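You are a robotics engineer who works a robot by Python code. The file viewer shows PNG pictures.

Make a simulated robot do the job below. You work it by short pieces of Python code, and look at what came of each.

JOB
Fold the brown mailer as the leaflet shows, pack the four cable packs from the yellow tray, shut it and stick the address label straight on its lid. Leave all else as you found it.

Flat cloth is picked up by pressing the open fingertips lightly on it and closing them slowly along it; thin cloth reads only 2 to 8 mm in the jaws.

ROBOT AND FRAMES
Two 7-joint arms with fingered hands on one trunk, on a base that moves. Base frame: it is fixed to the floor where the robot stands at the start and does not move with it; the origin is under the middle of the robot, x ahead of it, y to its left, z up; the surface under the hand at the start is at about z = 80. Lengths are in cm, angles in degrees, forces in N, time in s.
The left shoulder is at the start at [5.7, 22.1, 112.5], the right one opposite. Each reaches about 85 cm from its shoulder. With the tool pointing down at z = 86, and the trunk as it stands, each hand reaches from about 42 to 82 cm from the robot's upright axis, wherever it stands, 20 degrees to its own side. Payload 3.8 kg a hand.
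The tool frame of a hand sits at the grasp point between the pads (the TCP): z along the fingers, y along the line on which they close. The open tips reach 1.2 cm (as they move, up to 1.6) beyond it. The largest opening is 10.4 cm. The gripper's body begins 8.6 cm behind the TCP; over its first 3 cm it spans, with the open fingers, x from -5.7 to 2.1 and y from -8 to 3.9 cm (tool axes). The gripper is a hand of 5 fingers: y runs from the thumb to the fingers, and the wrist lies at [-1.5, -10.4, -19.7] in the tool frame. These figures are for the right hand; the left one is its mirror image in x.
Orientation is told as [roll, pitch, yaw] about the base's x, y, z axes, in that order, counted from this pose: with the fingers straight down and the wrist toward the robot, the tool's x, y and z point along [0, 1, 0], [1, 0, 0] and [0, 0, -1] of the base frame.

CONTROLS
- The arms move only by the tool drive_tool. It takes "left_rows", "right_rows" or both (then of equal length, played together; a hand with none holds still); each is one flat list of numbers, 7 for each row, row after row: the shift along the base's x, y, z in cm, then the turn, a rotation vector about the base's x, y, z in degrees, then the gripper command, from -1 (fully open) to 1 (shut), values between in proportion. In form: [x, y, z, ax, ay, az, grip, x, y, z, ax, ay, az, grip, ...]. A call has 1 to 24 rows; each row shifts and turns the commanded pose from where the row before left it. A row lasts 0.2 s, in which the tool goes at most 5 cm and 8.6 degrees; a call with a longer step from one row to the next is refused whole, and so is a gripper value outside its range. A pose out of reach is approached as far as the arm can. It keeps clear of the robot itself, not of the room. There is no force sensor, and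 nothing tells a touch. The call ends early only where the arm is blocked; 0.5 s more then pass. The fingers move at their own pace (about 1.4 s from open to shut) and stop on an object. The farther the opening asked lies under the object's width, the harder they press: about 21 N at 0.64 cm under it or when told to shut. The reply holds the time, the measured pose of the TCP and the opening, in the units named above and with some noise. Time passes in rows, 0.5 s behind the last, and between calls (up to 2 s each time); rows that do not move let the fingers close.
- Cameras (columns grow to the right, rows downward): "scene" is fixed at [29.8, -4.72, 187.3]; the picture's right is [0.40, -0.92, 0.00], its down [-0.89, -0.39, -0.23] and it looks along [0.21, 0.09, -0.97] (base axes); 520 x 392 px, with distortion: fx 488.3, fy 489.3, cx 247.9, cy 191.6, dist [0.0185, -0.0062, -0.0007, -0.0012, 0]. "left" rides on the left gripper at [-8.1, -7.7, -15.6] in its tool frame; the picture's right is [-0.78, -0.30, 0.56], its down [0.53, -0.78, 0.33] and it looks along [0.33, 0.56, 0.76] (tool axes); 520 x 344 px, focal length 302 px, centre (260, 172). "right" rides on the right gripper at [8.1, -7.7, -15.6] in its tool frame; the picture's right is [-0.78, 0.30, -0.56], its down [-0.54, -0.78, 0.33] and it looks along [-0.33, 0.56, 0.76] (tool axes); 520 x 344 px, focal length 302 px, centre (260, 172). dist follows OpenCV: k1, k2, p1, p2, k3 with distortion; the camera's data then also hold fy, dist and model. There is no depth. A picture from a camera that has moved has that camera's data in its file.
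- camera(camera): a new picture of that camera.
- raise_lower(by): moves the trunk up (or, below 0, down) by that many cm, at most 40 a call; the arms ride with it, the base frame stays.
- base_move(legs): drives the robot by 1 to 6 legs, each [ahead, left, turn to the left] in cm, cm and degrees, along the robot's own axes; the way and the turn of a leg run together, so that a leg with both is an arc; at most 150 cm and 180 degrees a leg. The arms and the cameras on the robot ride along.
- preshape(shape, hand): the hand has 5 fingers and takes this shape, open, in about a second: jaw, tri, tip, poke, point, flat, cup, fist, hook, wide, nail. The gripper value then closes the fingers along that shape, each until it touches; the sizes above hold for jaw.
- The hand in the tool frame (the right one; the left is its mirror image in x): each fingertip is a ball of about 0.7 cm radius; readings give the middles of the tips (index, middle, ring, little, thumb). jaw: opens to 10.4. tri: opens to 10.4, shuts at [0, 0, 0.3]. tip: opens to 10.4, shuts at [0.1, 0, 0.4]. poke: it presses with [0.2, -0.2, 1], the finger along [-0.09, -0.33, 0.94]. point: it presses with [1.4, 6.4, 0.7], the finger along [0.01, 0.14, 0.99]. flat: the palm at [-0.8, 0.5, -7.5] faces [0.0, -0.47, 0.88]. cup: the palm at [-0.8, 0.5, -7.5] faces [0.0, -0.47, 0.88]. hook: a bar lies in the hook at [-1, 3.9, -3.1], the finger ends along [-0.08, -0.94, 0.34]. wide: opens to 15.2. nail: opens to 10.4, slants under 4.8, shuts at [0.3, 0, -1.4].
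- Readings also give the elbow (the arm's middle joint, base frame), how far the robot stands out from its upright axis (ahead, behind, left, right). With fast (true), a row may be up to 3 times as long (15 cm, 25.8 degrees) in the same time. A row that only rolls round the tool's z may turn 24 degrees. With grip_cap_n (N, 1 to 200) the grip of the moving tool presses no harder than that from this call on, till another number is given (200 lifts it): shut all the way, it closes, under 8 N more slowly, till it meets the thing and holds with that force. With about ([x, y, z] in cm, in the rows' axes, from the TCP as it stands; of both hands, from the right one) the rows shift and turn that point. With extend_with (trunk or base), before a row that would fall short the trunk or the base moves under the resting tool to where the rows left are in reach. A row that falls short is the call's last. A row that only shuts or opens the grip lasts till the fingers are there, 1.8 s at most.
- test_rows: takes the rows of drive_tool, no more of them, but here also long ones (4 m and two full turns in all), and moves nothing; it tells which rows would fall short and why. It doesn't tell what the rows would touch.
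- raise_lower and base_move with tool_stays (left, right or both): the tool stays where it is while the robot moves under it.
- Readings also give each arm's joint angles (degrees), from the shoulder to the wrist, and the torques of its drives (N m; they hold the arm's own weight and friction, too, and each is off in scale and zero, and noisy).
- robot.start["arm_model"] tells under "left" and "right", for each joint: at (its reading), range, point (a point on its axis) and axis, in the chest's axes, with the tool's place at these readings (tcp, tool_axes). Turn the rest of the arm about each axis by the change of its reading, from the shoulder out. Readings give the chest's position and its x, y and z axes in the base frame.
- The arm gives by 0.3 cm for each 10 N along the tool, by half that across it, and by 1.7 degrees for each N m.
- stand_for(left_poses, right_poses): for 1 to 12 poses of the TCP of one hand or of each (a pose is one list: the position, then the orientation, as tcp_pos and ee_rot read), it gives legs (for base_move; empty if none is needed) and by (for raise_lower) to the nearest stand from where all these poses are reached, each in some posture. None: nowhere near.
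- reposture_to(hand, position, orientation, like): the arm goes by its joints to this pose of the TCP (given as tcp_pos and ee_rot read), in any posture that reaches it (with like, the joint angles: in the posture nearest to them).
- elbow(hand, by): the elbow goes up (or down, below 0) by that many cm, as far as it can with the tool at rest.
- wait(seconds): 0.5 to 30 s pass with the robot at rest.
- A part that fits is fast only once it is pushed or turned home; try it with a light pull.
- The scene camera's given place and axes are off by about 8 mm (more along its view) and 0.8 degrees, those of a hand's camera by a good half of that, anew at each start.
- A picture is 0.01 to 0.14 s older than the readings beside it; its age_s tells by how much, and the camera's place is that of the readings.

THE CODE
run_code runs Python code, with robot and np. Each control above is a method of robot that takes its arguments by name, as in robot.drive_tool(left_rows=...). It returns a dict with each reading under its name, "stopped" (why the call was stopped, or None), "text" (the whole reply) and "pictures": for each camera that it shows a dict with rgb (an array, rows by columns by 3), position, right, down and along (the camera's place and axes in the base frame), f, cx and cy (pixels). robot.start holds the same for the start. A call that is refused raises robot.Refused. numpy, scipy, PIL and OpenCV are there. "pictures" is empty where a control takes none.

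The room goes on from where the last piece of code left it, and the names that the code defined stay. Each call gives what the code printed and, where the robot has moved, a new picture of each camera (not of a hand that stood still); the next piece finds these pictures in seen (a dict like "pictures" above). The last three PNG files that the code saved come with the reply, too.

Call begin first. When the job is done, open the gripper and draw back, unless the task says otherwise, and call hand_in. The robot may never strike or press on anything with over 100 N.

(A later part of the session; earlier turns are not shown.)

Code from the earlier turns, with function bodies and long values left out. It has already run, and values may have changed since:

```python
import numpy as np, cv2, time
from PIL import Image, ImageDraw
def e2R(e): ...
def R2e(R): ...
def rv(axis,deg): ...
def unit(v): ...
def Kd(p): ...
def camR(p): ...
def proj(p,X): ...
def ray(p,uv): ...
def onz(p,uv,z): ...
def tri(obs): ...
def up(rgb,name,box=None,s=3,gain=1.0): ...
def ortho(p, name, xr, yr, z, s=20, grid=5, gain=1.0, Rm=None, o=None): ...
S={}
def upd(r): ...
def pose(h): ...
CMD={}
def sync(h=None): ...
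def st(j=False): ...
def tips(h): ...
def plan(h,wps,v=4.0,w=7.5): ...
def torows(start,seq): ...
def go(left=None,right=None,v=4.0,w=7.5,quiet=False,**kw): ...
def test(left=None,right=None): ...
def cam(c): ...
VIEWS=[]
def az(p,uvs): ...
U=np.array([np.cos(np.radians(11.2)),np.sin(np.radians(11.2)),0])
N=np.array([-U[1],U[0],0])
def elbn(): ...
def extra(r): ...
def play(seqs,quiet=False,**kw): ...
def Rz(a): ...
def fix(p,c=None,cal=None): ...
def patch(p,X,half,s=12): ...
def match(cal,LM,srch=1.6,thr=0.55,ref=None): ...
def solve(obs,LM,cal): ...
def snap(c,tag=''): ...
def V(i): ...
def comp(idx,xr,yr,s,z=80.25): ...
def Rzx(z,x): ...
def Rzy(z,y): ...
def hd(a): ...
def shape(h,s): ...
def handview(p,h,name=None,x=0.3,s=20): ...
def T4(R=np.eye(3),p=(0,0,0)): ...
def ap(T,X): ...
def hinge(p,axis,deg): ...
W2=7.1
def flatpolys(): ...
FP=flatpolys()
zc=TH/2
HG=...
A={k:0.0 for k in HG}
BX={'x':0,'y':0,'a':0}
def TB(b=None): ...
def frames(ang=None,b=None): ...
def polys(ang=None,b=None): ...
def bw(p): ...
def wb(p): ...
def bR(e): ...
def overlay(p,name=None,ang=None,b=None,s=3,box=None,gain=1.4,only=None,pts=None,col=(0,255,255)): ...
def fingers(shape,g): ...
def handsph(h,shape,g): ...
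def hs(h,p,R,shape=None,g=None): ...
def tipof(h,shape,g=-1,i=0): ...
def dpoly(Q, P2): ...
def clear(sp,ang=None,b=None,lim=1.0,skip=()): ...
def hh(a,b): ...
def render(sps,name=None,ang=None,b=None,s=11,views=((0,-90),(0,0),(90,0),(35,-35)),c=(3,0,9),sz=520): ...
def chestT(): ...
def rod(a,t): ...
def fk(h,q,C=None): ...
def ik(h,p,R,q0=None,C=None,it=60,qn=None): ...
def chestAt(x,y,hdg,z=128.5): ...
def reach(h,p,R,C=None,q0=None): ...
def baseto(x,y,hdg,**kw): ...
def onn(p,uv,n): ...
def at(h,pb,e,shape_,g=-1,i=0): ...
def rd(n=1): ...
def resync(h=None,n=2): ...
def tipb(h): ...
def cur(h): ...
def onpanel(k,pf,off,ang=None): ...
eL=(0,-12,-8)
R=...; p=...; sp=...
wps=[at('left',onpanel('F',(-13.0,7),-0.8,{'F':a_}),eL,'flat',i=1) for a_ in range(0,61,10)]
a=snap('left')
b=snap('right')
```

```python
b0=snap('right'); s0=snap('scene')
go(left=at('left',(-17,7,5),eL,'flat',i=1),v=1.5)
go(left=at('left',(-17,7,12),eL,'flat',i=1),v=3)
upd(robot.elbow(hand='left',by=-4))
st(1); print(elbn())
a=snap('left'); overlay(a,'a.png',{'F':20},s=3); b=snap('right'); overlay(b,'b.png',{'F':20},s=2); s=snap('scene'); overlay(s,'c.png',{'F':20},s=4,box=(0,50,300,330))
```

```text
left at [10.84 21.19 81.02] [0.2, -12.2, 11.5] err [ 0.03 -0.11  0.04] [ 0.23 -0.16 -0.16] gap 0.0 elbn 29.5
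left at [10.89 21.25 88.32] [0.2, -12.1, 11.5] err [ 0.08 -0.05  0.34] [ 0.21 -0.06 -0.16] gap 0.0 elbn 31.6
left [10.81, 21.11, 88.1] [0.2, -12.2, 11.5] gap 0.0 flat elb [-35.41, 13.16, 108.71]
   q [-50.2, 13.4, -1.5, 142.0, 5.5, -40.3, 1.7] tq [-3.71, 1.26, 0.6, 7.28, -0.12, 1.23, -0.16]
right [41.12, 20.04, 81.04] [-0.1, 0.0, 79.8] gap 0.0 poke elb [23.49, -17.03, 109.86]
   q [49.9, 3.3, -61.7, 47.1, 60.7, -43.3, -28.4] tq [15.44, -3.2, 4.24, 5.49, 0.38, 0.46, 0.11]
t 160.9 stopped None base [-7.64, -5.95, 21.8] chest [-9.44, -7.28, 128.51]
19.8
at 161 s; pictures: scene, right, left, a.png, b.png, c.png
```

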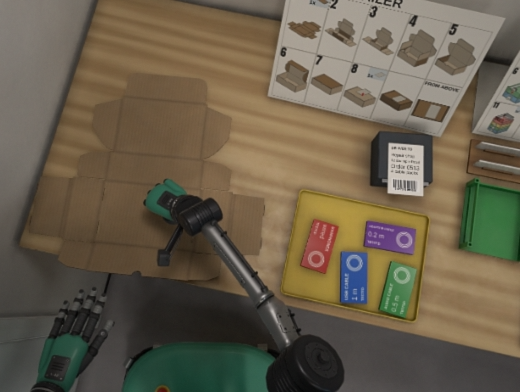

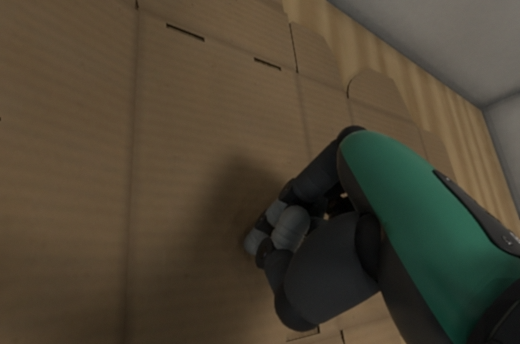

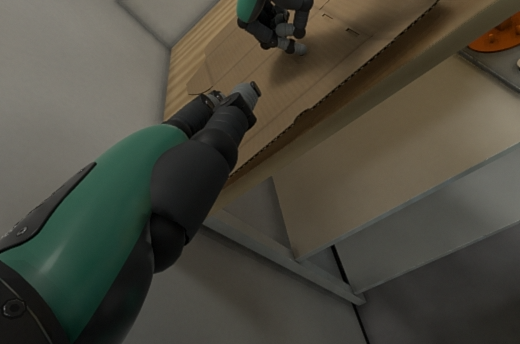

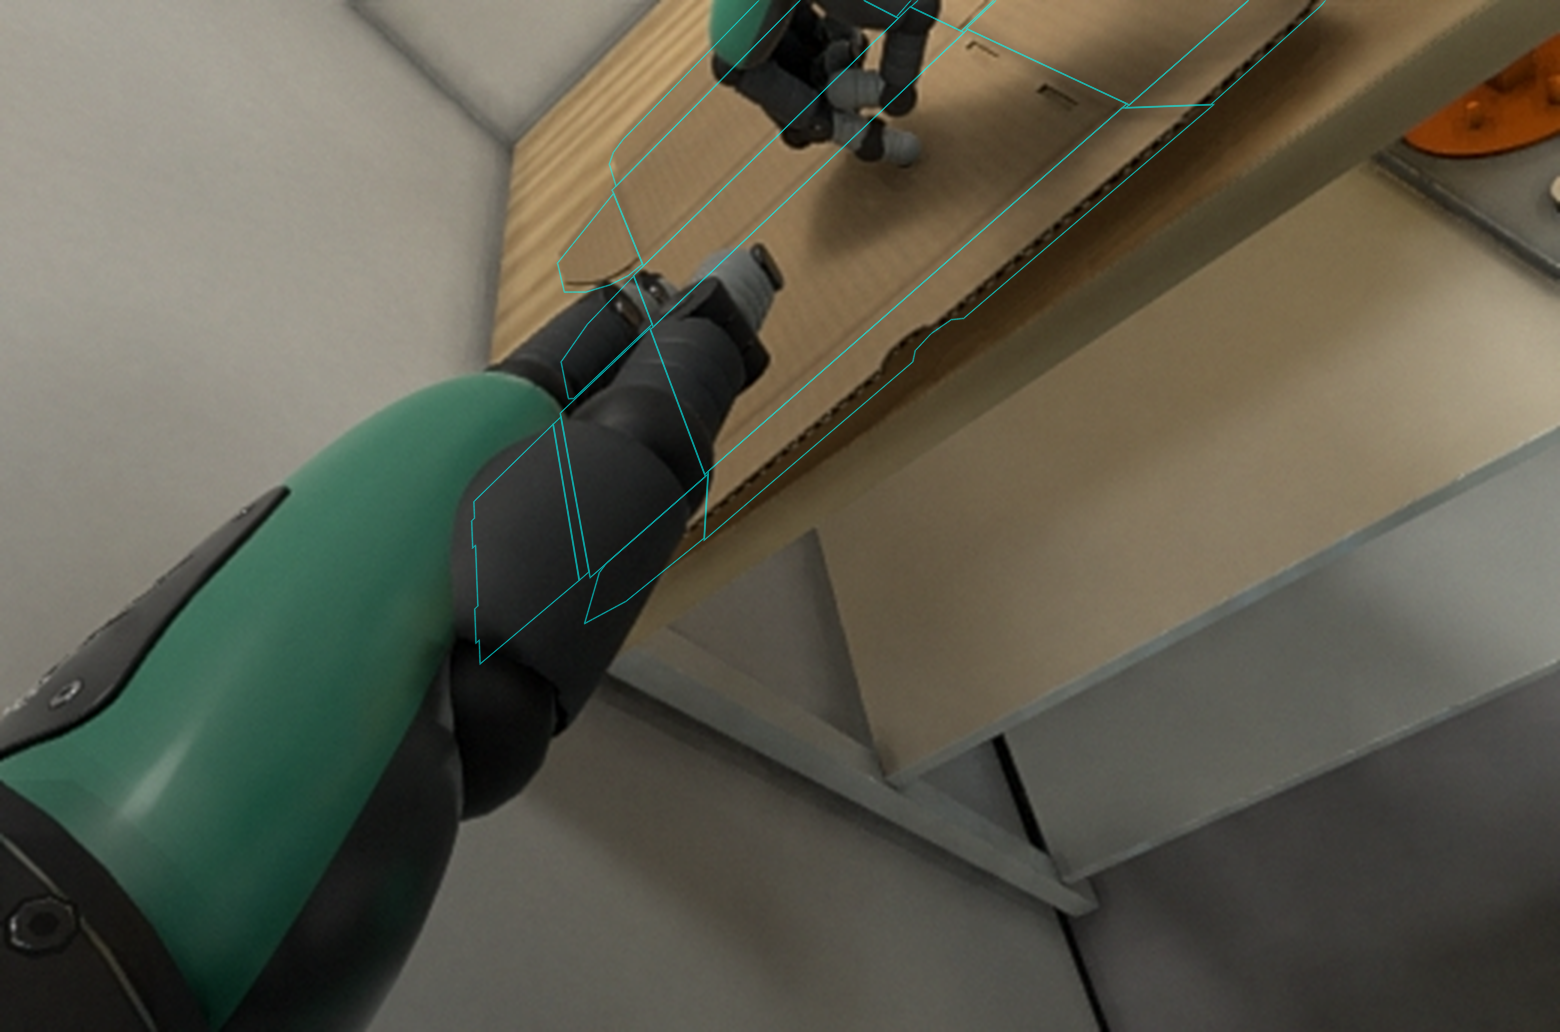

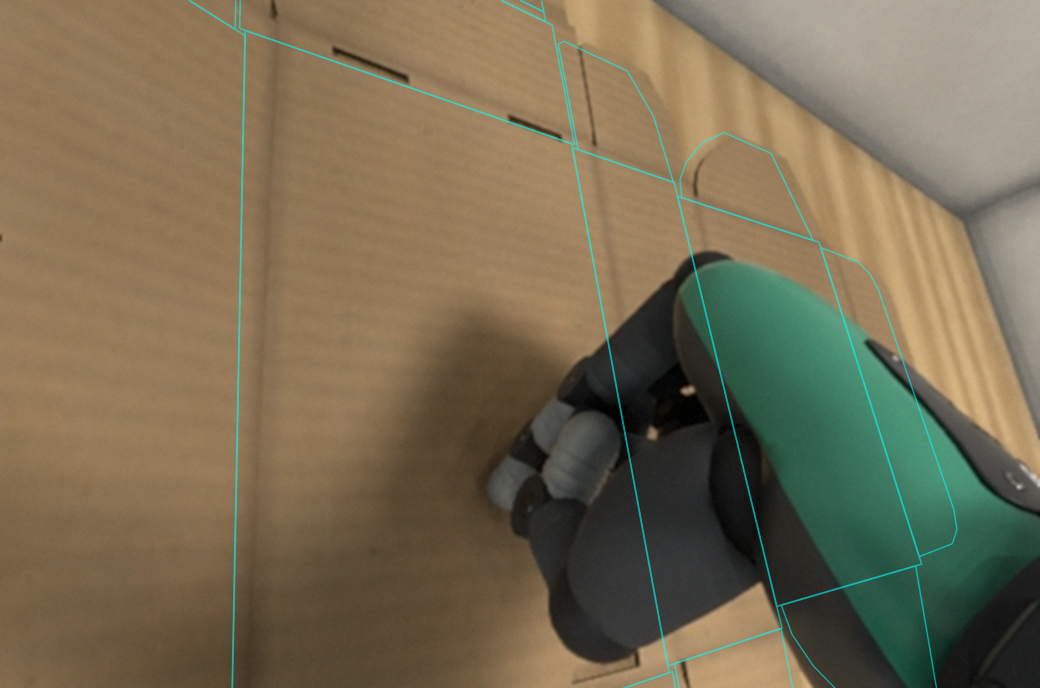

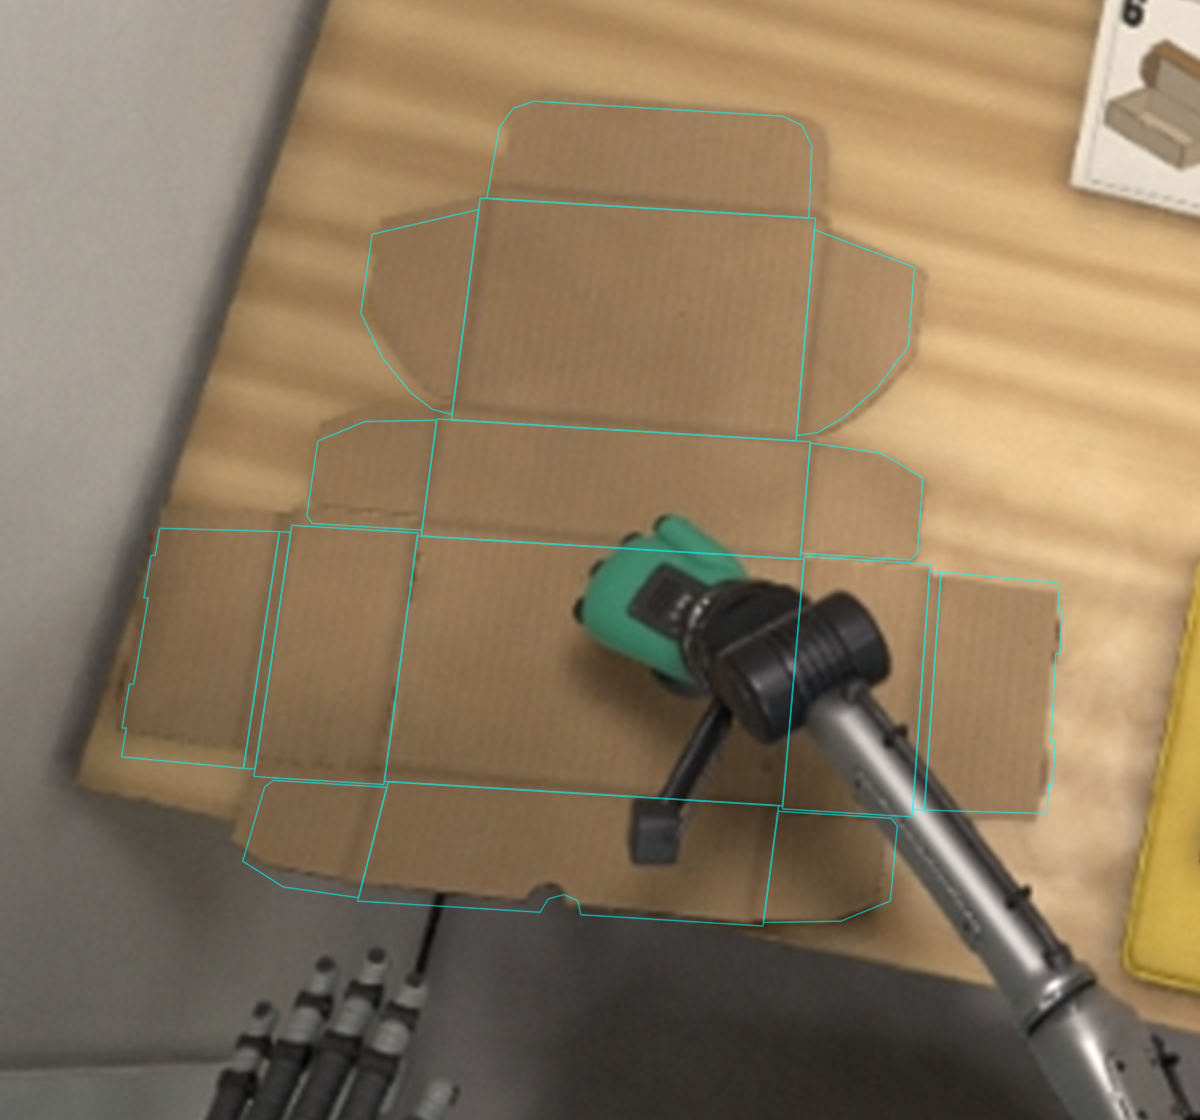

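```python
lib6=r'''
from scipy.optimize import minimize
from scipy.ndimage import map_coordinates
def armsph(h):
    o,nm=hs(h,*pose(h)); _,_,pts,_=fk(h,S[h+'_joint angles']); ex=[]
    for t in np.linspace(0,1,12): ex.append(list(pts[3]*(1-t)+pts[5]*t)+[3.6 if t>0.1 else 7.5])
    for t in np.linspace(0,1,8): ex.append(list(pts[1]*(1-t)+pts[3]*t)+[6])
    return np.vstack([o,ex]),nm+['arm']*len(ex)
def snap(c,tag=''):
    p=dict(cam(c)); p['cam']=c
    if c!='scene': p['tool']=pose(c)
    occ=[]
    for h in('left','right'):
        o,nm=armsph(h)
        if h==c: o=o[[n not in('cam','arm','wrist') for n in nm]]
        occ.append(o)
    p['occ']=np.vstack(occ)
    VIEWS.append(p); q=fix(p); q['i']=len(VIEWS)-1; return q
def qproj(p,X):
    K,d=Kd(p); Xc=(X-p['position'])@camR(p).T; z=np.maximum(Xc[:,2],0.3); x=Xc[:,0]/z; y=Xc[:,1]/z; r2=x*x+y*y; f=1+d[0]*r2+d[1]*r2*r2
    return np.c_[K[0,0]*(x*f+2*d[2]*x*y+d[3]*(r2+2*x*x))+K[0,2],K[1,1]*(y*f+d[2]*(r2+2*y*y)+2*d[3]*x*y)+K[1,2]],Xc[:,2]
EDG=[]
def mkedges():
    EDG.clear(); E={}
    for k,Q in FP.items():
        segs=[(Q[i],Q[(i+1)%len(Q)]) for i in range(len(Q))]
        if k=='base':
            for sy in(1,-1):
                for x0,x1 in((2.3,5.3),(-5.3,-2.3)): segs.append((np.array([x0,sy*10.57,zc]),np.array([x1,sy*10.57,zc])))
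        pts=[];ds=[]
        for a,b in segs:
            L=np.linalg.norm(b-a)
            if L<0.6: continue
            n=max(1,int(L/0.6))
            for t in (np.arange(n)+0.5)/n: pts.append(a+(b-a)*t); ds.append((b-a)/L)
        E[k]=(np.array(pts),np.array(ds))
    EDG.append(E)
mkedges()
def inpoly(q,P2):
    a=P2[:,:2]; b=np.roll(a,-1,0); d=b-a; y=q[:,1:2]; x=q[:,0:1]
    with np.errstate(all='ignore'): cr=((a[:,1]>y)!=(b[:,1]>y))&(x<(d[:,0]*(y-a[:,1])/d[:,1]+a[:,0]))
    return cr.sum(1)%2==1
def visible(p,X,T,own=None):
    c=p['position']; d=X-c; L=np.linalg.norm(d,axis=1); dn=d/L[:,None]; vis=np.ones(len(X),bool)
    if 'occ' in p:
        o=p['occ']; oc=o[:,:3]-c; t=dn@oc.T; d2=(oc*oc).sum(1)[None]-t*t
        vis&=~((d2<(o[:,3]*1.15+0.15)**2)&(t>0)&(t<L[:,None])).any(1)
    for k in FP:
        if k==own: continue
        Ti=np.linalg.inv(T[k]); c1=ap(Ti,c); d1=dn@Ti[:3,:3].T
        with np.errstate(all='ignore'): t=(zc-c1[2])/d1[:,2]
        q=c1+d1*t[:,None]; vis&=~((t>0)&(t<L-0.45)&inpoly(q,FP[k]))
    uv,z=qproj(p,X); Hh,Ww=p['rgb'].shape[:2]
    return vis&(z>2)&(uv[:,0]>4)&(uv[:,0]<Ww-5)&(uv[:,1]>4)&(uv[:,1]<Hh-5)
def feats(p,sg):
    I=np.log(p['rgb'].astype(np.float32)+10); g=cv2.GaussianBlur(I.mean(2),(0,0),sg); c=cv2.GaussianBlur(I[...,0]-I[...,2],(0,0),sg+0.3)
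    d=lambda a,x,y: cv2.Sobel(a,cv2.CV_32F,x,y,ksize=3)/(8 if x+y==1 else 4)
    return np.stack([d(g,1,0)*sg,d(g,0,1)*sg,d(c,1,0)*sg,d(c,0,1)*sg,d(g,2,0)*sg*sg,d(g,1,1)*sg*sg,d(g,0,2)*sg*sg],-1)
def bil(F,uv):
    x=np.clip(uv[:,0],0,F.shape[1]-1.001); y=np.clip(uv[:,1],0,F.shape[0]-1.001); i=x.astype(int); j=y.astype(int); a=(x-i)[:,None]; b=(y-j)[:,None]
    return F[j,i]*(1-a)*(1-b)+F[j,i+1]*a*(1-b)+F[j+1,i]*(1-a)*b+F[j+1,i+1]*a*b
def desc(k):
    out={k}
    for c,(par,_,_) in HG.items():
        if par in out: out.add(c)
    return out
def mkscore(views,ang,b,sg,only=None):
    T=frames(ang,b); E=EDG[0]; sel=[]
    for p in views:
        key=('F',sg)
        if key not in p: p[key]=feats(p,sg)
        m={k:visible(p,ap(T[k],E[k][0]),T,k) for k in E if only is None or k in only}; sel.append({k:v for k,v in m.items() if v.any()})
    def score(ang,b):
        T=frames(ang,b); tot=0;n=0
        for p,m in zip(views,sel):
            if not m: continue
            X=np.vstack([ap(T[k],E[k][0][v]) for k,v in m.items()]); D=np.vstack([E[k][1][v]@T[k][:3,:3].T for k,v in m.items()])
            uv,_=qproj(p,X); t=qproj(p,X+0.05*D)[0]-uv; t/=np.linalg.norm(t,axis=1)[:,None]+1e-9; nx,ny=-t[:,1],t[:,0]; f=bil(p['F',sg],uv)
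            r=np.sqrt((f[:,0]*nx+f[:,1]*ny)**2+(f[:,2]*nx+f[:,3]*ny)**2+4*np.maximum(f[:,4]*nx*nx+2*f[:,5]*nx*ny+f[:,6]*ny*ny,0)**2)
            r0=np.sqrt((f[:,0]*ny-f[:,1]*nx)**2+(f[:,2]*ny-f[:,3]*nx)**2); r=np.maximum(r-r0,0)
            tot+=(r/(r+0.03)).sum(); n+=len(r)
        return tot/max(n,1)
    return score
def fit(views,keys,sgs=(3,1.6,0.9),only=None,commit=True):
    ang=dict(A); b=dict(BX); sc={'x':1,'y':1,'z':1,'a':3,'p':3,'r':3}
    def put(x):
        a2=dict(ang);b2=dict(b)
        for k,v in zip(keys,x):
            if k in sc: b2[k]=b.get(k,0)+v*sc[k]
            else: a2[k]=ang[k]+v*(8 if k not in('B','lid') else 4)
        return a2,b2
    for sg in sgs:
        s=mkscore(views,ang,b,sg,only); n=len(keys)
        r=minimize(lambda x:-s(*put(x)),np.zeros(n),method='Nelder-Mead',options=dict(initial_simplex=np.vstack([np.zeros(n),np.eye(n)*0.2*sg]),xatol=0.01,fatol=1e-4,maxfev=120*n))
        ang,b=put(r.x)
    print('fit %.3f'%-r.fun,{k:round(float(b[k] if k in sc else ang[k]),2) for k in keys})
    if commit: A.update(ang); BX.update(b)
    return ang,b
def scan(views,k,lo,hi,step=2,only=None,sg=1.2,commit=True):
    vals=np.arange(lo,hi+.1,step); sc=np.array([mkscore(views,{k:v},BX,sg,only or desc(k))({k:v},BX) for v in vals])
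    pk=[i for i in range(len(sc)) if (i==0 or sc[i]>=sc[i-1]) and (i==len(sc)-1 or sc[i]>=sc[i+1])]; pk.sort(key=lambda i:-sc[i])
    print('scan',k,[(float(vals[i]),round(float(sc[i]),2)) for i in pk[:3]])
    if commit: A[k]=float(vals[pk[0]])
def overlay(p,name=None,ang=None,b=None,s=3,box=None,gain=1.4,pts=None,col=(0,255,255),al=0.75):
    im=np.array(up(p,None,None,s,gain)); ov=im.copy(); T=frames(ang,b)
    for k,X in polys(ang,b).items():
        X=np.vstack([X,X[:1]]); Q=np.vstack([np.linspace(X[i],X[i+1],max(2,int(np.linalg.norm(X[i+1]-X[i])/0.35))) for i in range(len(X)-1)])
        v=visible(p,Q,T,k); uv=(qproj(p,Q)[0]+0.5)*s-0.5
        for j in range(0,len(Q)-1):
            if v[j] and v[j+1] and j%3!=2: cv2.line(ov,tuple((uv[j]*16).astype(int)),tuple((uv[j+1]*16).astype(int)),col,1,cv2.LINE_AA,4)
    if pts is not None:
        for uv in (proj(p,pts)+0.5)*s-0.5:
            if np.isfinite(uv).all(): cv2.circle(ov,tuple(uv.astype(int)),4,(255,0,0),1)
    im=cv2.addWeighted(im,1-al,ov,al,0)
    if box: im=im[int(box[1]*s):int(box[3]*s),int(box[0]*s):int(box[2]*s)]
    if name: Image.fromarray(im).save(name)
    return im
def look(cs=('scene','left','right')): return [snap(c) for c in cs]
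def show(vs,s=2.4,box=(0,40,330,340)):
    for p,n in zip(vs,'abc'): overlay(p,n+'.png',s=s*1.3 if p['cam']=='scene' else s,box=box if p['cam']=='scene' else None)
'''
open('lib6.py','w').write(lib6); exec(lib6)
vs=look(); A['F']=20; BX['a']=17.7; t=time.time(); fit(vs,['x','y','a','F']); print(time.time()-t); show(vs)
```

```text
fit 0.474 {'x': 39.25, 'y': 24.09, 'a': 17.64, 'F': 20.41}
1.9337527751922607
at 161 s; pictures: a.png, b.png, c.png
```

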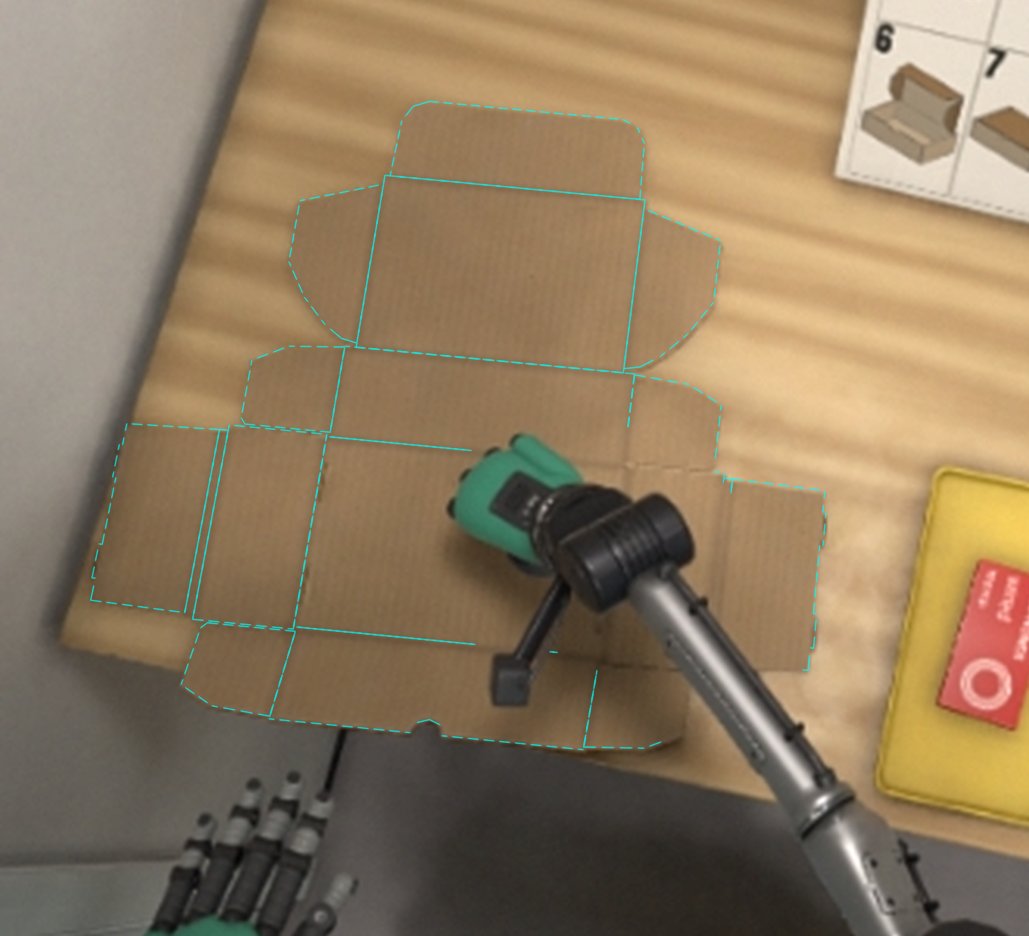

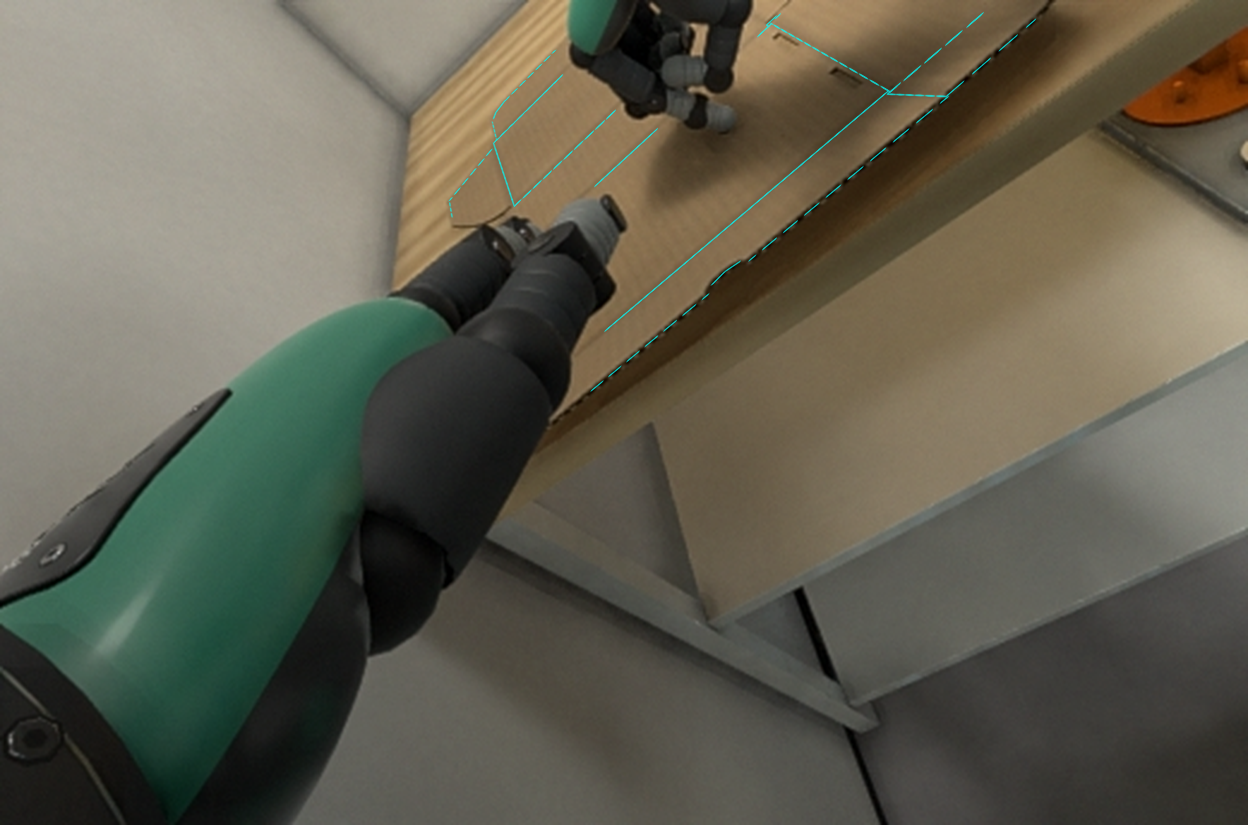

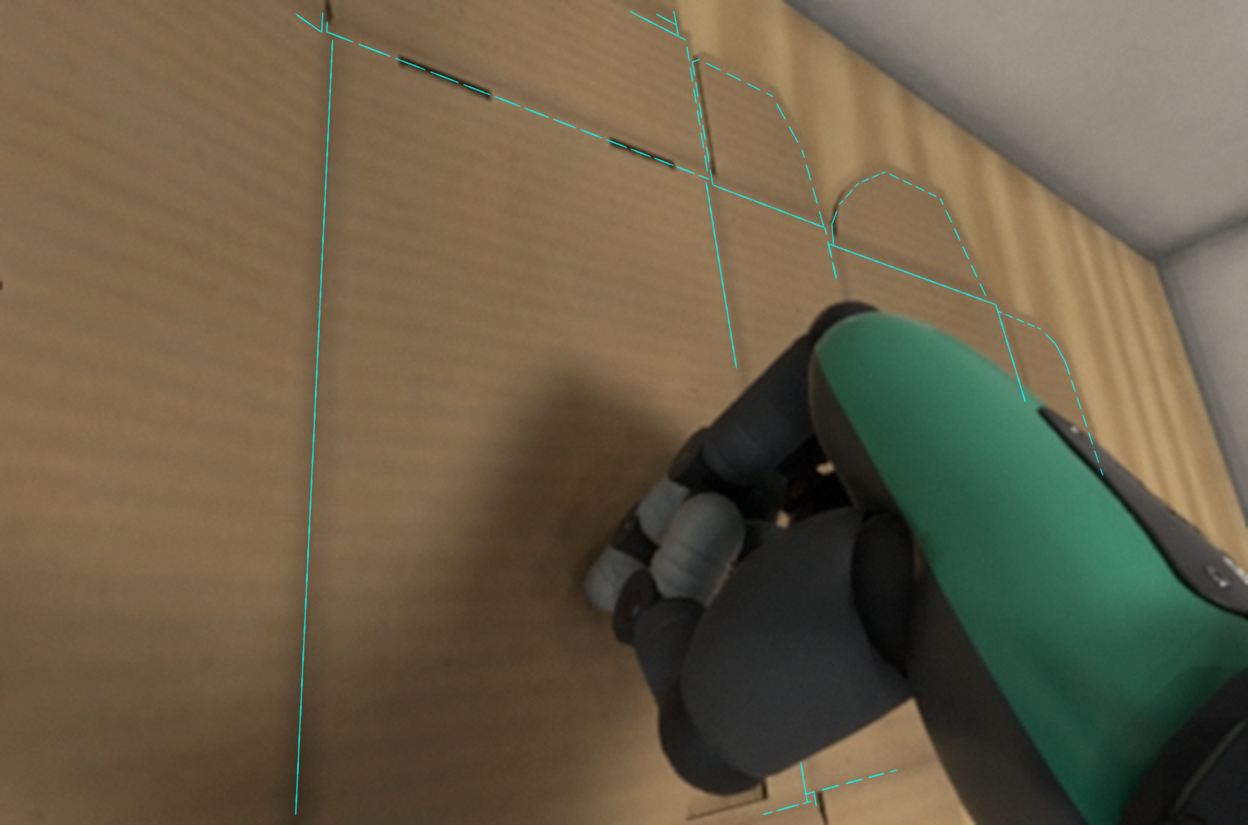

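```python
TH=0.28; zc=TH/2; FP=flatpolys(); mkedges()
for k in HG: HG[k]=(HG[k][0],(HG[k][1][0],HG[k][1][1],zc),HG[k][2])
print(S['right_fingertips'])
go(right=at('right',(-2,-14,16),(0,0,55),'poke'),left=at('left',(-8,7,18),(0,5,0),'flat',i=1),v=3)
shape('right','jaw'); shape('left','jaw')
rd(1); vs=look()
for v in vs: fit([v],['x','y','a'],sgs=(1.6,0.9),commit=False)
fit(vs[1:],['x','y','z','a'],sgs=(1.6,0.9),commit=False)
fit(vs,['x','y','a','F'],sgs=(1.6,0.9)); show(vs)
fit([b0,s0],['x','y','a','z','p','r','F'],commit=False) if False else None
st(1)
```

```text
[[0.46, -0.9, -0.13], [-0.85, -0.43, -4.73], [-2.44, -0.74, -5.62], [-3.76, -0.89, -6.06], [0.55, -0.34, -4.11]]
left at [19.49 24.09 97.12] [0.1, 5.2, 17.8] err [-0.07  0.08  0.02] [0.03 0.22 0.16] gap 0.0 elbn 22.7
right at [41.76 10.21 96.21] [0.1, -0.2, 72.5] err [-0.07  0.01 -0.12] [ 0.22  0.04 -0.14] gap 0.0 
fit 0.557 {'x': 39.06, 'y': 23.96, 'a': 17.58}
fit 0.536 {'x': 39.05, 'y': 24.29, 'a': 17.69}
fit 0.495 {'x': 39.13, 'y': 24.15, 'a': 17.64}
fit 0.521 {'x': 39.04, 'y': 24.12, 'z': 0.13, 'a': 17.64}
fit 0.515 {'x': 39.1, 'y': 24.08, 'a': 17.64, 'F': 22.38}
left [19.52, 24.12, 97.08] [0.1, 5.2, 17.8] gap 9.78 jaw elb [-16.51, 19.82, 99.67]
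   q [-5.1, 11.9, -7.0, 137.3, 6.9, -97.0, 10.3] tq [4.83, 0.56, 1.35, 5.86, -0.19, 0.9, -0.18]
right [41.64, 10.22, 96.15] [0.1, -0.1, 72.6] gap 10.37 jaw elb [26.67, -30.17, 112.26]
   q [50.7, 30.6, -56.6, 92.3, 57.3, -62.2, -2.5] tq [15.85, -0.33, 7.6, 5.56, 0.23, 0.73, 0.18]
t 165.2 stopped None base [-7.64, -5.95, 21.8] chest [-9.4, -7.14, 128.55]
at 166 s; pictures: scene, right, left, a.png, b.png, c.png
```

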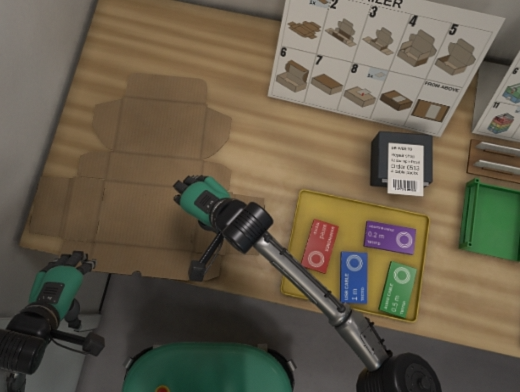

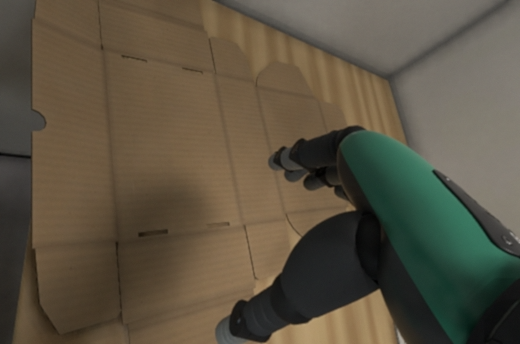

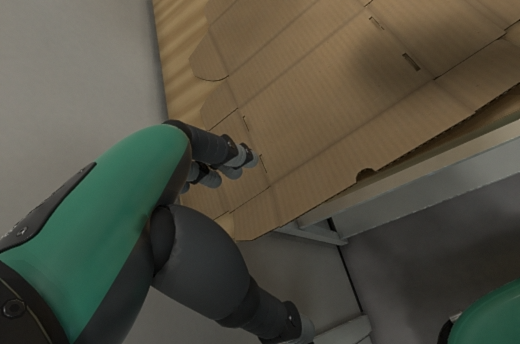

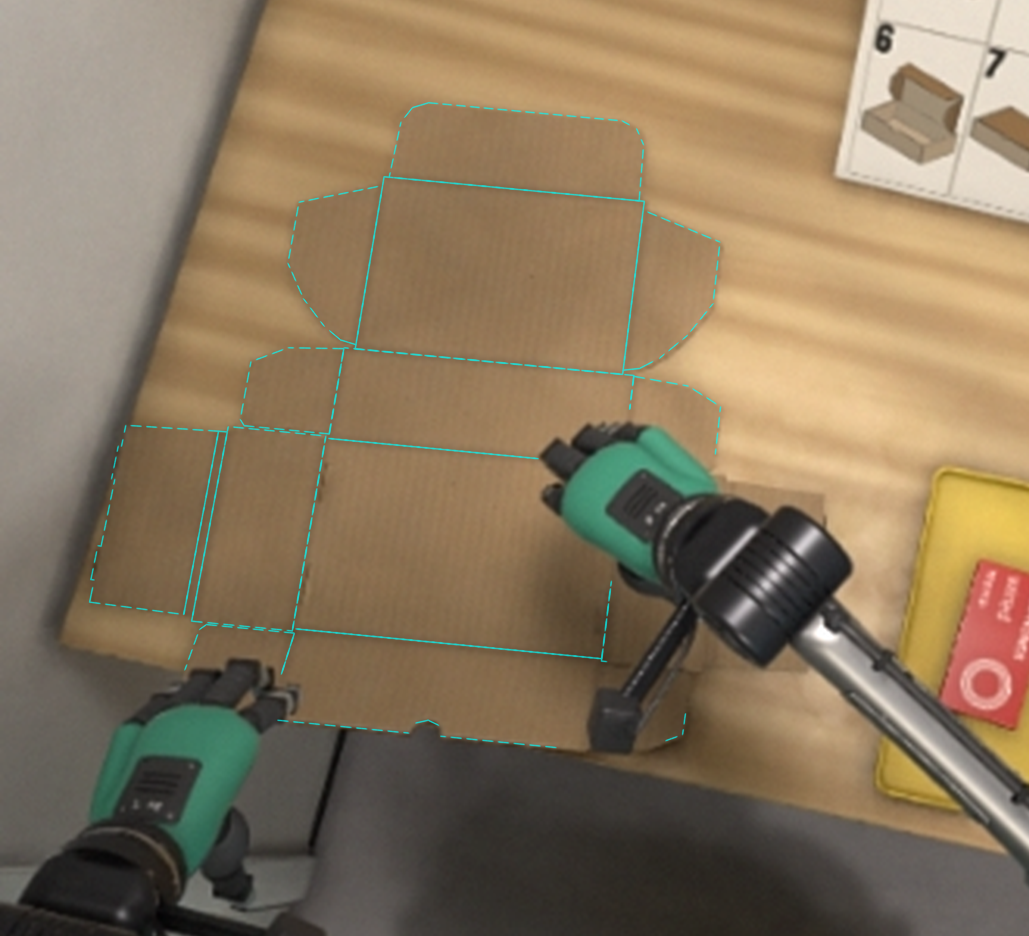

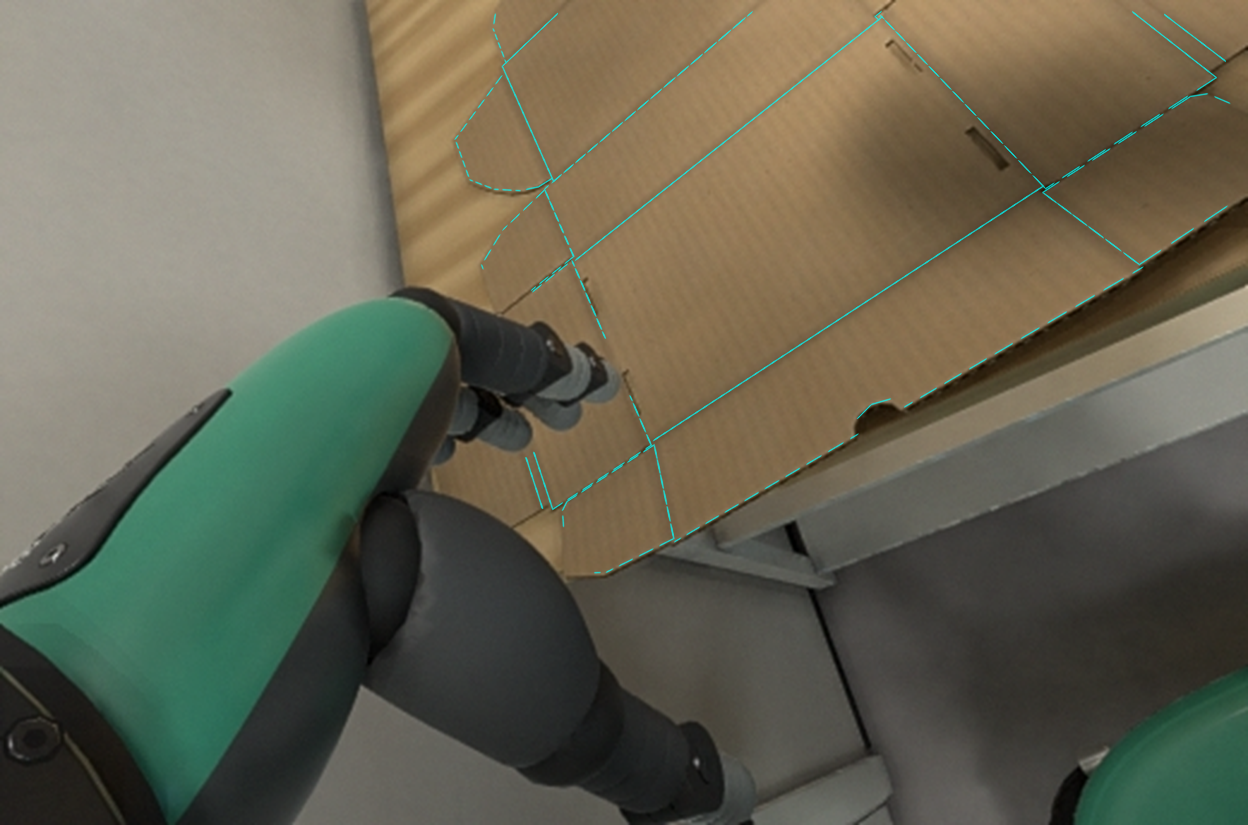

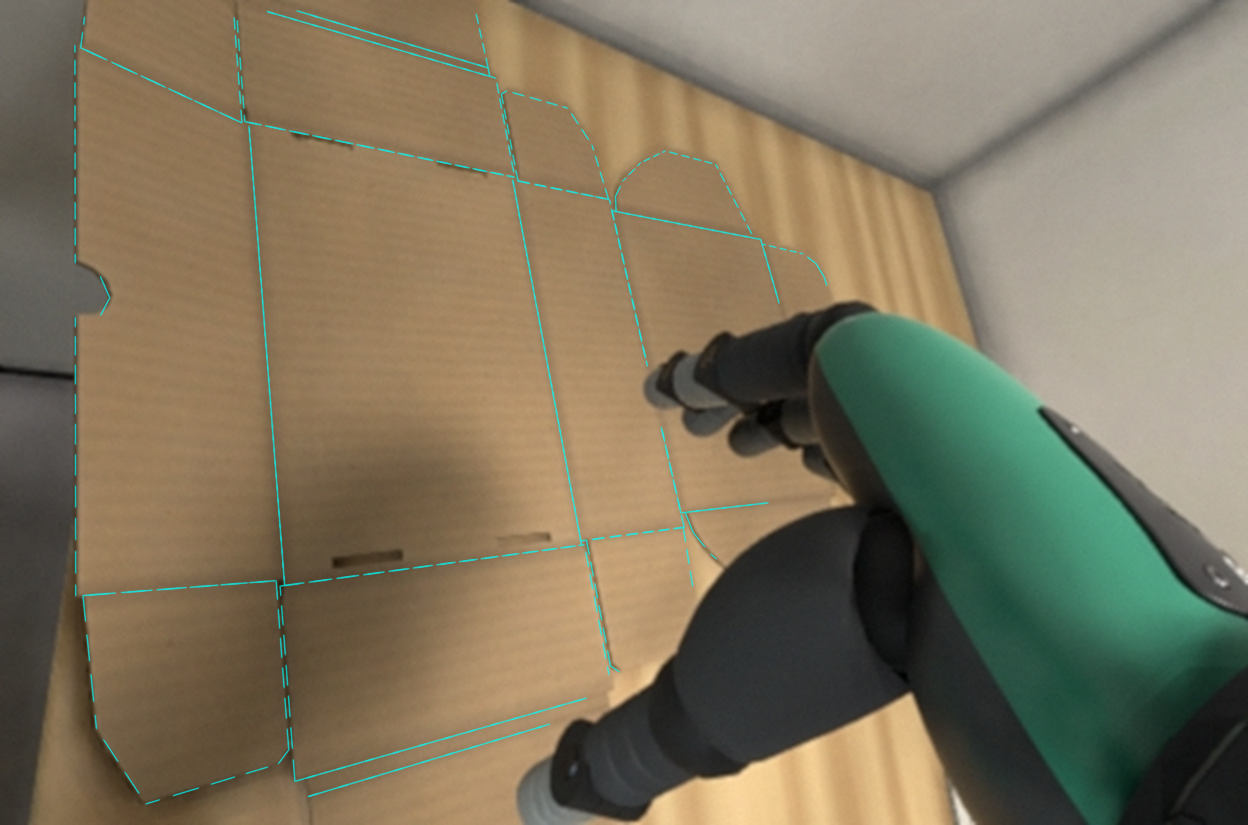

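```python
TZ=80.08
def un(u,n): return U*u+N*n
def force(h,t0):
    _,_,pts,axs=fk(h,S[h+'_joint angles']); p=pose(h)[0]; J=np.cross(axs,p-pts)/100
    dt=np.array(S[h+'_joint torques'])-t0; w=np.array([1,1,1,1.5,4,4,4.]); return -np.linalg.lstsq(J*w[:,None],dt*w,rcond=None)[0]
def tq(h): return np.array(S[h+'_joint torques'])
def tcp(pb,e): return bw(pb),bR(e)
def drag(h,x,y,a,v=1.5,w=3):
    T0=TB(); T1=TB(dict(x=x,y=y,a=a)); p,R=CMD[h]; n=int(max(np.hypot(x-BX['x'],y-BX['y'])/v,abs(a-BX['a'])/w))+1; wps=[]
    for t in np.linspace(0,1,n+1)[1:]:
        D=TB(dict(x=BX['x']*(1-t)+x*t,y=BX['y']*(1-t)+y*t,a=BX['a']*(1-t)+a*t))@np.linalg.inv(T0); wps.append((ap(D,p),D[:3,:3]@R))
    go(**{h:wps}); BX.update(x=x,y=y,a=a)
go(right=tcp((0,-1,5),(0,0,60))); go(right=tcp((0,-1,1.7),(0,0,60)),v=1.5); t0=tq('right')
for z in(1.3,1.1,0.95):
    go(right=tcp((0,-1,z),(0,0,60))); print(z,tipb('right')[:,2],force('right',t0))
tg=un(40.5,12); drag('right',tg[0],tg[1],11.2); print(force('right',t0))
go(right=tcp((-2,-12,15),(0,0,60)),v=3) if False else go(right=[(CMD['right'][0]+[0,0,3],None),tcp((-2,-12,15),(0,0,60))],v=3)
vs=look(); print(BX); fit(vs,['x','y','a','F']); show(vs[:1])
```

```text
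right at [39.38 23.05 85.12] [0.1, 0.2, 77.8] err [-0.03 -0.07  0.04] [-0.17  0.14  0.15] gap 10.37 
right at [39.45 23.07 81.7 ] [0.0, 0.1, 77.8] err [ 0.04 -0.05 -0.08] [-0.1   0.02  0.16] gap 10.37 
right at [39.42 23.07 81.38] [0.0, 0.0, 77.8] err [ 0.01 -0.05  0.  ] [0.   0.   0.16] gap 10.37 
1.3 [1.03 0.94 1.3  3.06 1.15] [-0.06 -0.55  2.34]
right at [39.43 23.1  81.34] [-0.1, -0.3, 77.8] err [ 0.02 -0.02  0.16] [ 0.27 -0.16  0.15] gap 10.36 
1.1 [1.02 0.93 1.3  3.06 1.08] [ 0.13 -0.67  4.91]
right at [39.39 23.12 81.43] [0.0, -0.6, 77.8] err [-0.02 -0.    0.4 ] [ 0.59 -0.13  0.16] gap 10.31 
0.95 [1.14 1.   1.41 3.17 1.14] [-0.15 -0.97  6.54]
right at [37.68 18.66 81.37] [-0.2, -0.8, 71.3] err [0.09 0.   0.34] [ 0.69 -0.45  0.1 ] gap 10.41 
[0.52 3.05 5.42]
right at [37.73  7.4  95.02] [-0.1, -0.1, 71.2] err [-0.04 -0.08 -0.06] [ 0.06 -0.13 -0.  ] gap 10.35 
{'x': np.float64(37.39787157700259), 'y': np.float64(19.63795308859916), 'a': 11.2}
fit 0.510 {'x': 39.09, 'y': 24.1, 'a': 17.6, 'F': 20.68}
at 177 s; pictures: scene, right, a.png
```

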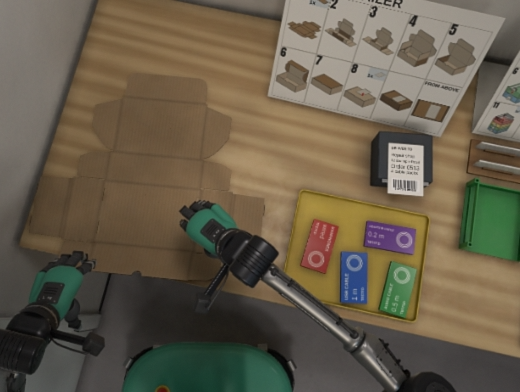

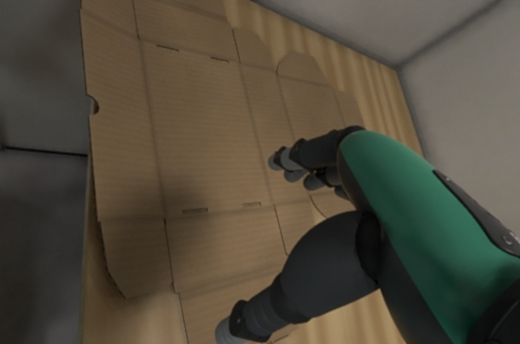

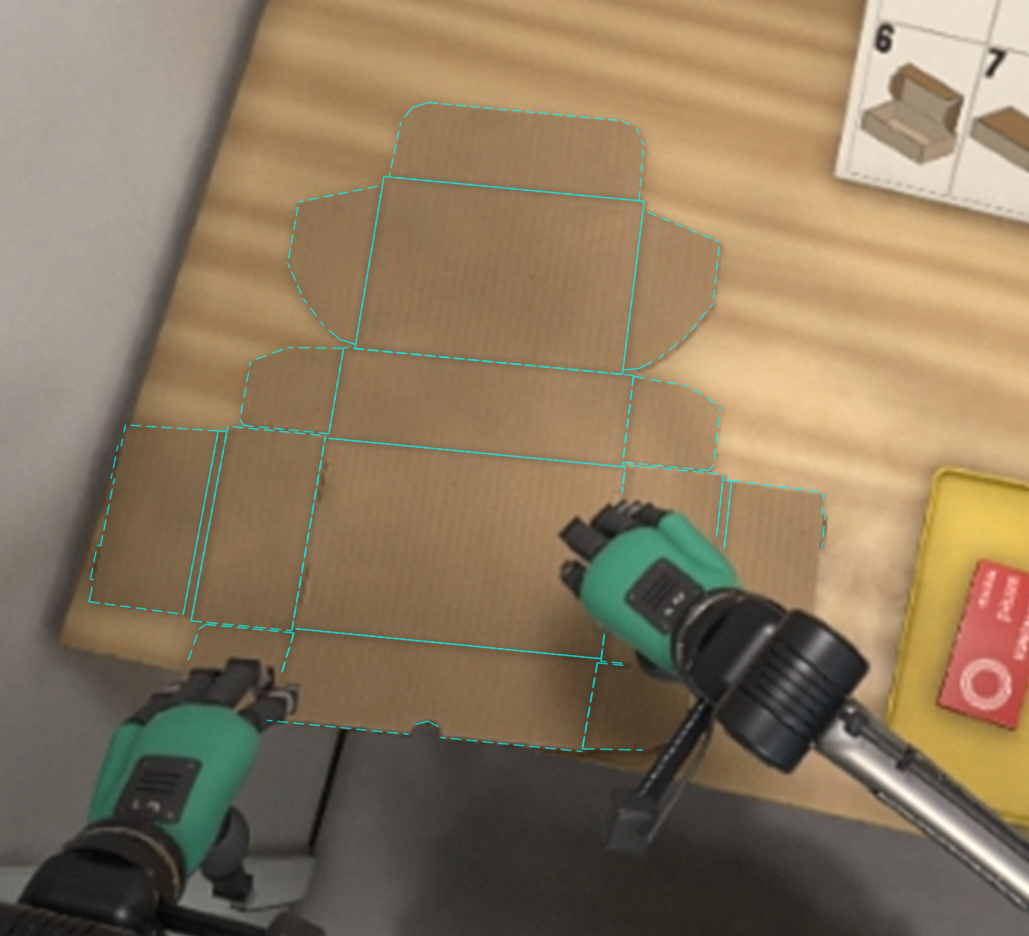

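```python
def tiltpose(t):
    # base tipped by t degrees about the back crease, back wall and lid left on the table
    Hh=hinge((W2,0,zc),(0,1,0),t); T=TB()@Hh; b=dict(BX); b.update(x=T[0,3],y=T[1,3],z=T[2,3]-TZ,p=t); return b,{'B':t}
def onp(k,pf,off,ang=None,b=None): return wb(ap(frames(ang,b)[k],[pf[0],pf[1],zc+off]))
rb=un(-1,-5); C=chestAt(rb[0],rb[1],32,121)
pH,RH=tcp((10.8,-3,1.1),(0,0,65)); spH=hs('right',pH,RH,'jaw',1); print('hold',reach('right',pH,RH,C))
for t in(0,10,20,30,40,50):
    b,an=tiltpose(t); e=(0,0+t*0.2,0)
    p,R=at('left',onp('F',(-12.8,-2),-0.85,an,b),e,'flat',i=1); sp=hs('left',p,R,'flat')
    print(t,wb(p+R@tipof('left','flat',-1,1)),reach('left',p,R,C),clear(sp,an,b),clear(spH,an,b,lim=3,skip=('B',)),hh(sp,spH))
render([sp,spH],'a.png',an,b)
```

```text
hold e 0.0 q [ 55.  20. -59.  70.  58. -53. -14.] elb [ 38. -16. 103.] n -23
0 [-12.73  -2.     1.36] e 0.0 q [-34.  14. -30. 140. -20. -64.  18.] elb [-26.  12.  97.] n 17 {'F': ('middle2', -0.75), 'table': ('middle3', 0.66)} {'base': ('thumb3', 2.69), 'lid': ('ring3', 0.33), 'table': ('index3', -0.0)} ('index2', 'cam', 17.28)
10 [-12.22  -2.     4.78] e 1.0 q [-26.  13. -34. 143. -19. -77.  18.] elb [-22.  13.  95.] n 17 {'F': ('middle2', -0.7)} {'base': ('thumb3', 2.67), 'lid': ('ring3', 0.33), 'table': ('index3', -0.0)} ('index2', 'cam', 14.57)
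20 [-11.12  -2.     8.07] e 2.1 q [-14.  10. -36. 143. -17. -93.  17.] elb [-17.  14.  92.] n 17 {'F': ('middle2', -0.48)} {'base': ('thumb3', 2.65), 'lid': ('ring3', 0.33), 'table': ('index3', -0.0)} ('index2', 'cam', 11.76)
30 [-9.47 -2.   11.11] e 1.9 q [  -3.    7.  -37.  143.  -12. -106.   17.] elb [-11.  16.  91.] n 18 {'F': ('middle2', -0.25)} {'base': ('thumb3', 2.63), 'lid': ('ring3', 0.33), 'table': ('index3', -0.0)} ('index3', 'cam', 8.86)
40 [-7.31 -2.   13.82] e 0.8 q [   5.    5.  -35.  143.   -7. -114.   17.] elb [-7. 17. 91.] n 18 {'F': ('middle2', -0.02)} {'base': ('thumb3', 2.62), 'lid': ('ring3', 0.33), 'table': ('index3', -0.0)} ('index3', 'cam', 5.84)
50 [-4.72 -2.   16.12] e 0.0 q [   0.  -20.  -29.  140.  -27. -114.   -8.] elb [-2.  6. 94.] n 6 {'F': ('middle3', 0.01)} {'base': ('thumb3', 2.61), 'F': ('cam', 1.32), 'lid': ('ring3', 0.33), 'table': ('index3', -0.0)} ('index3', 'cam', 2.97)
at 177 s; pictures: a.png
```

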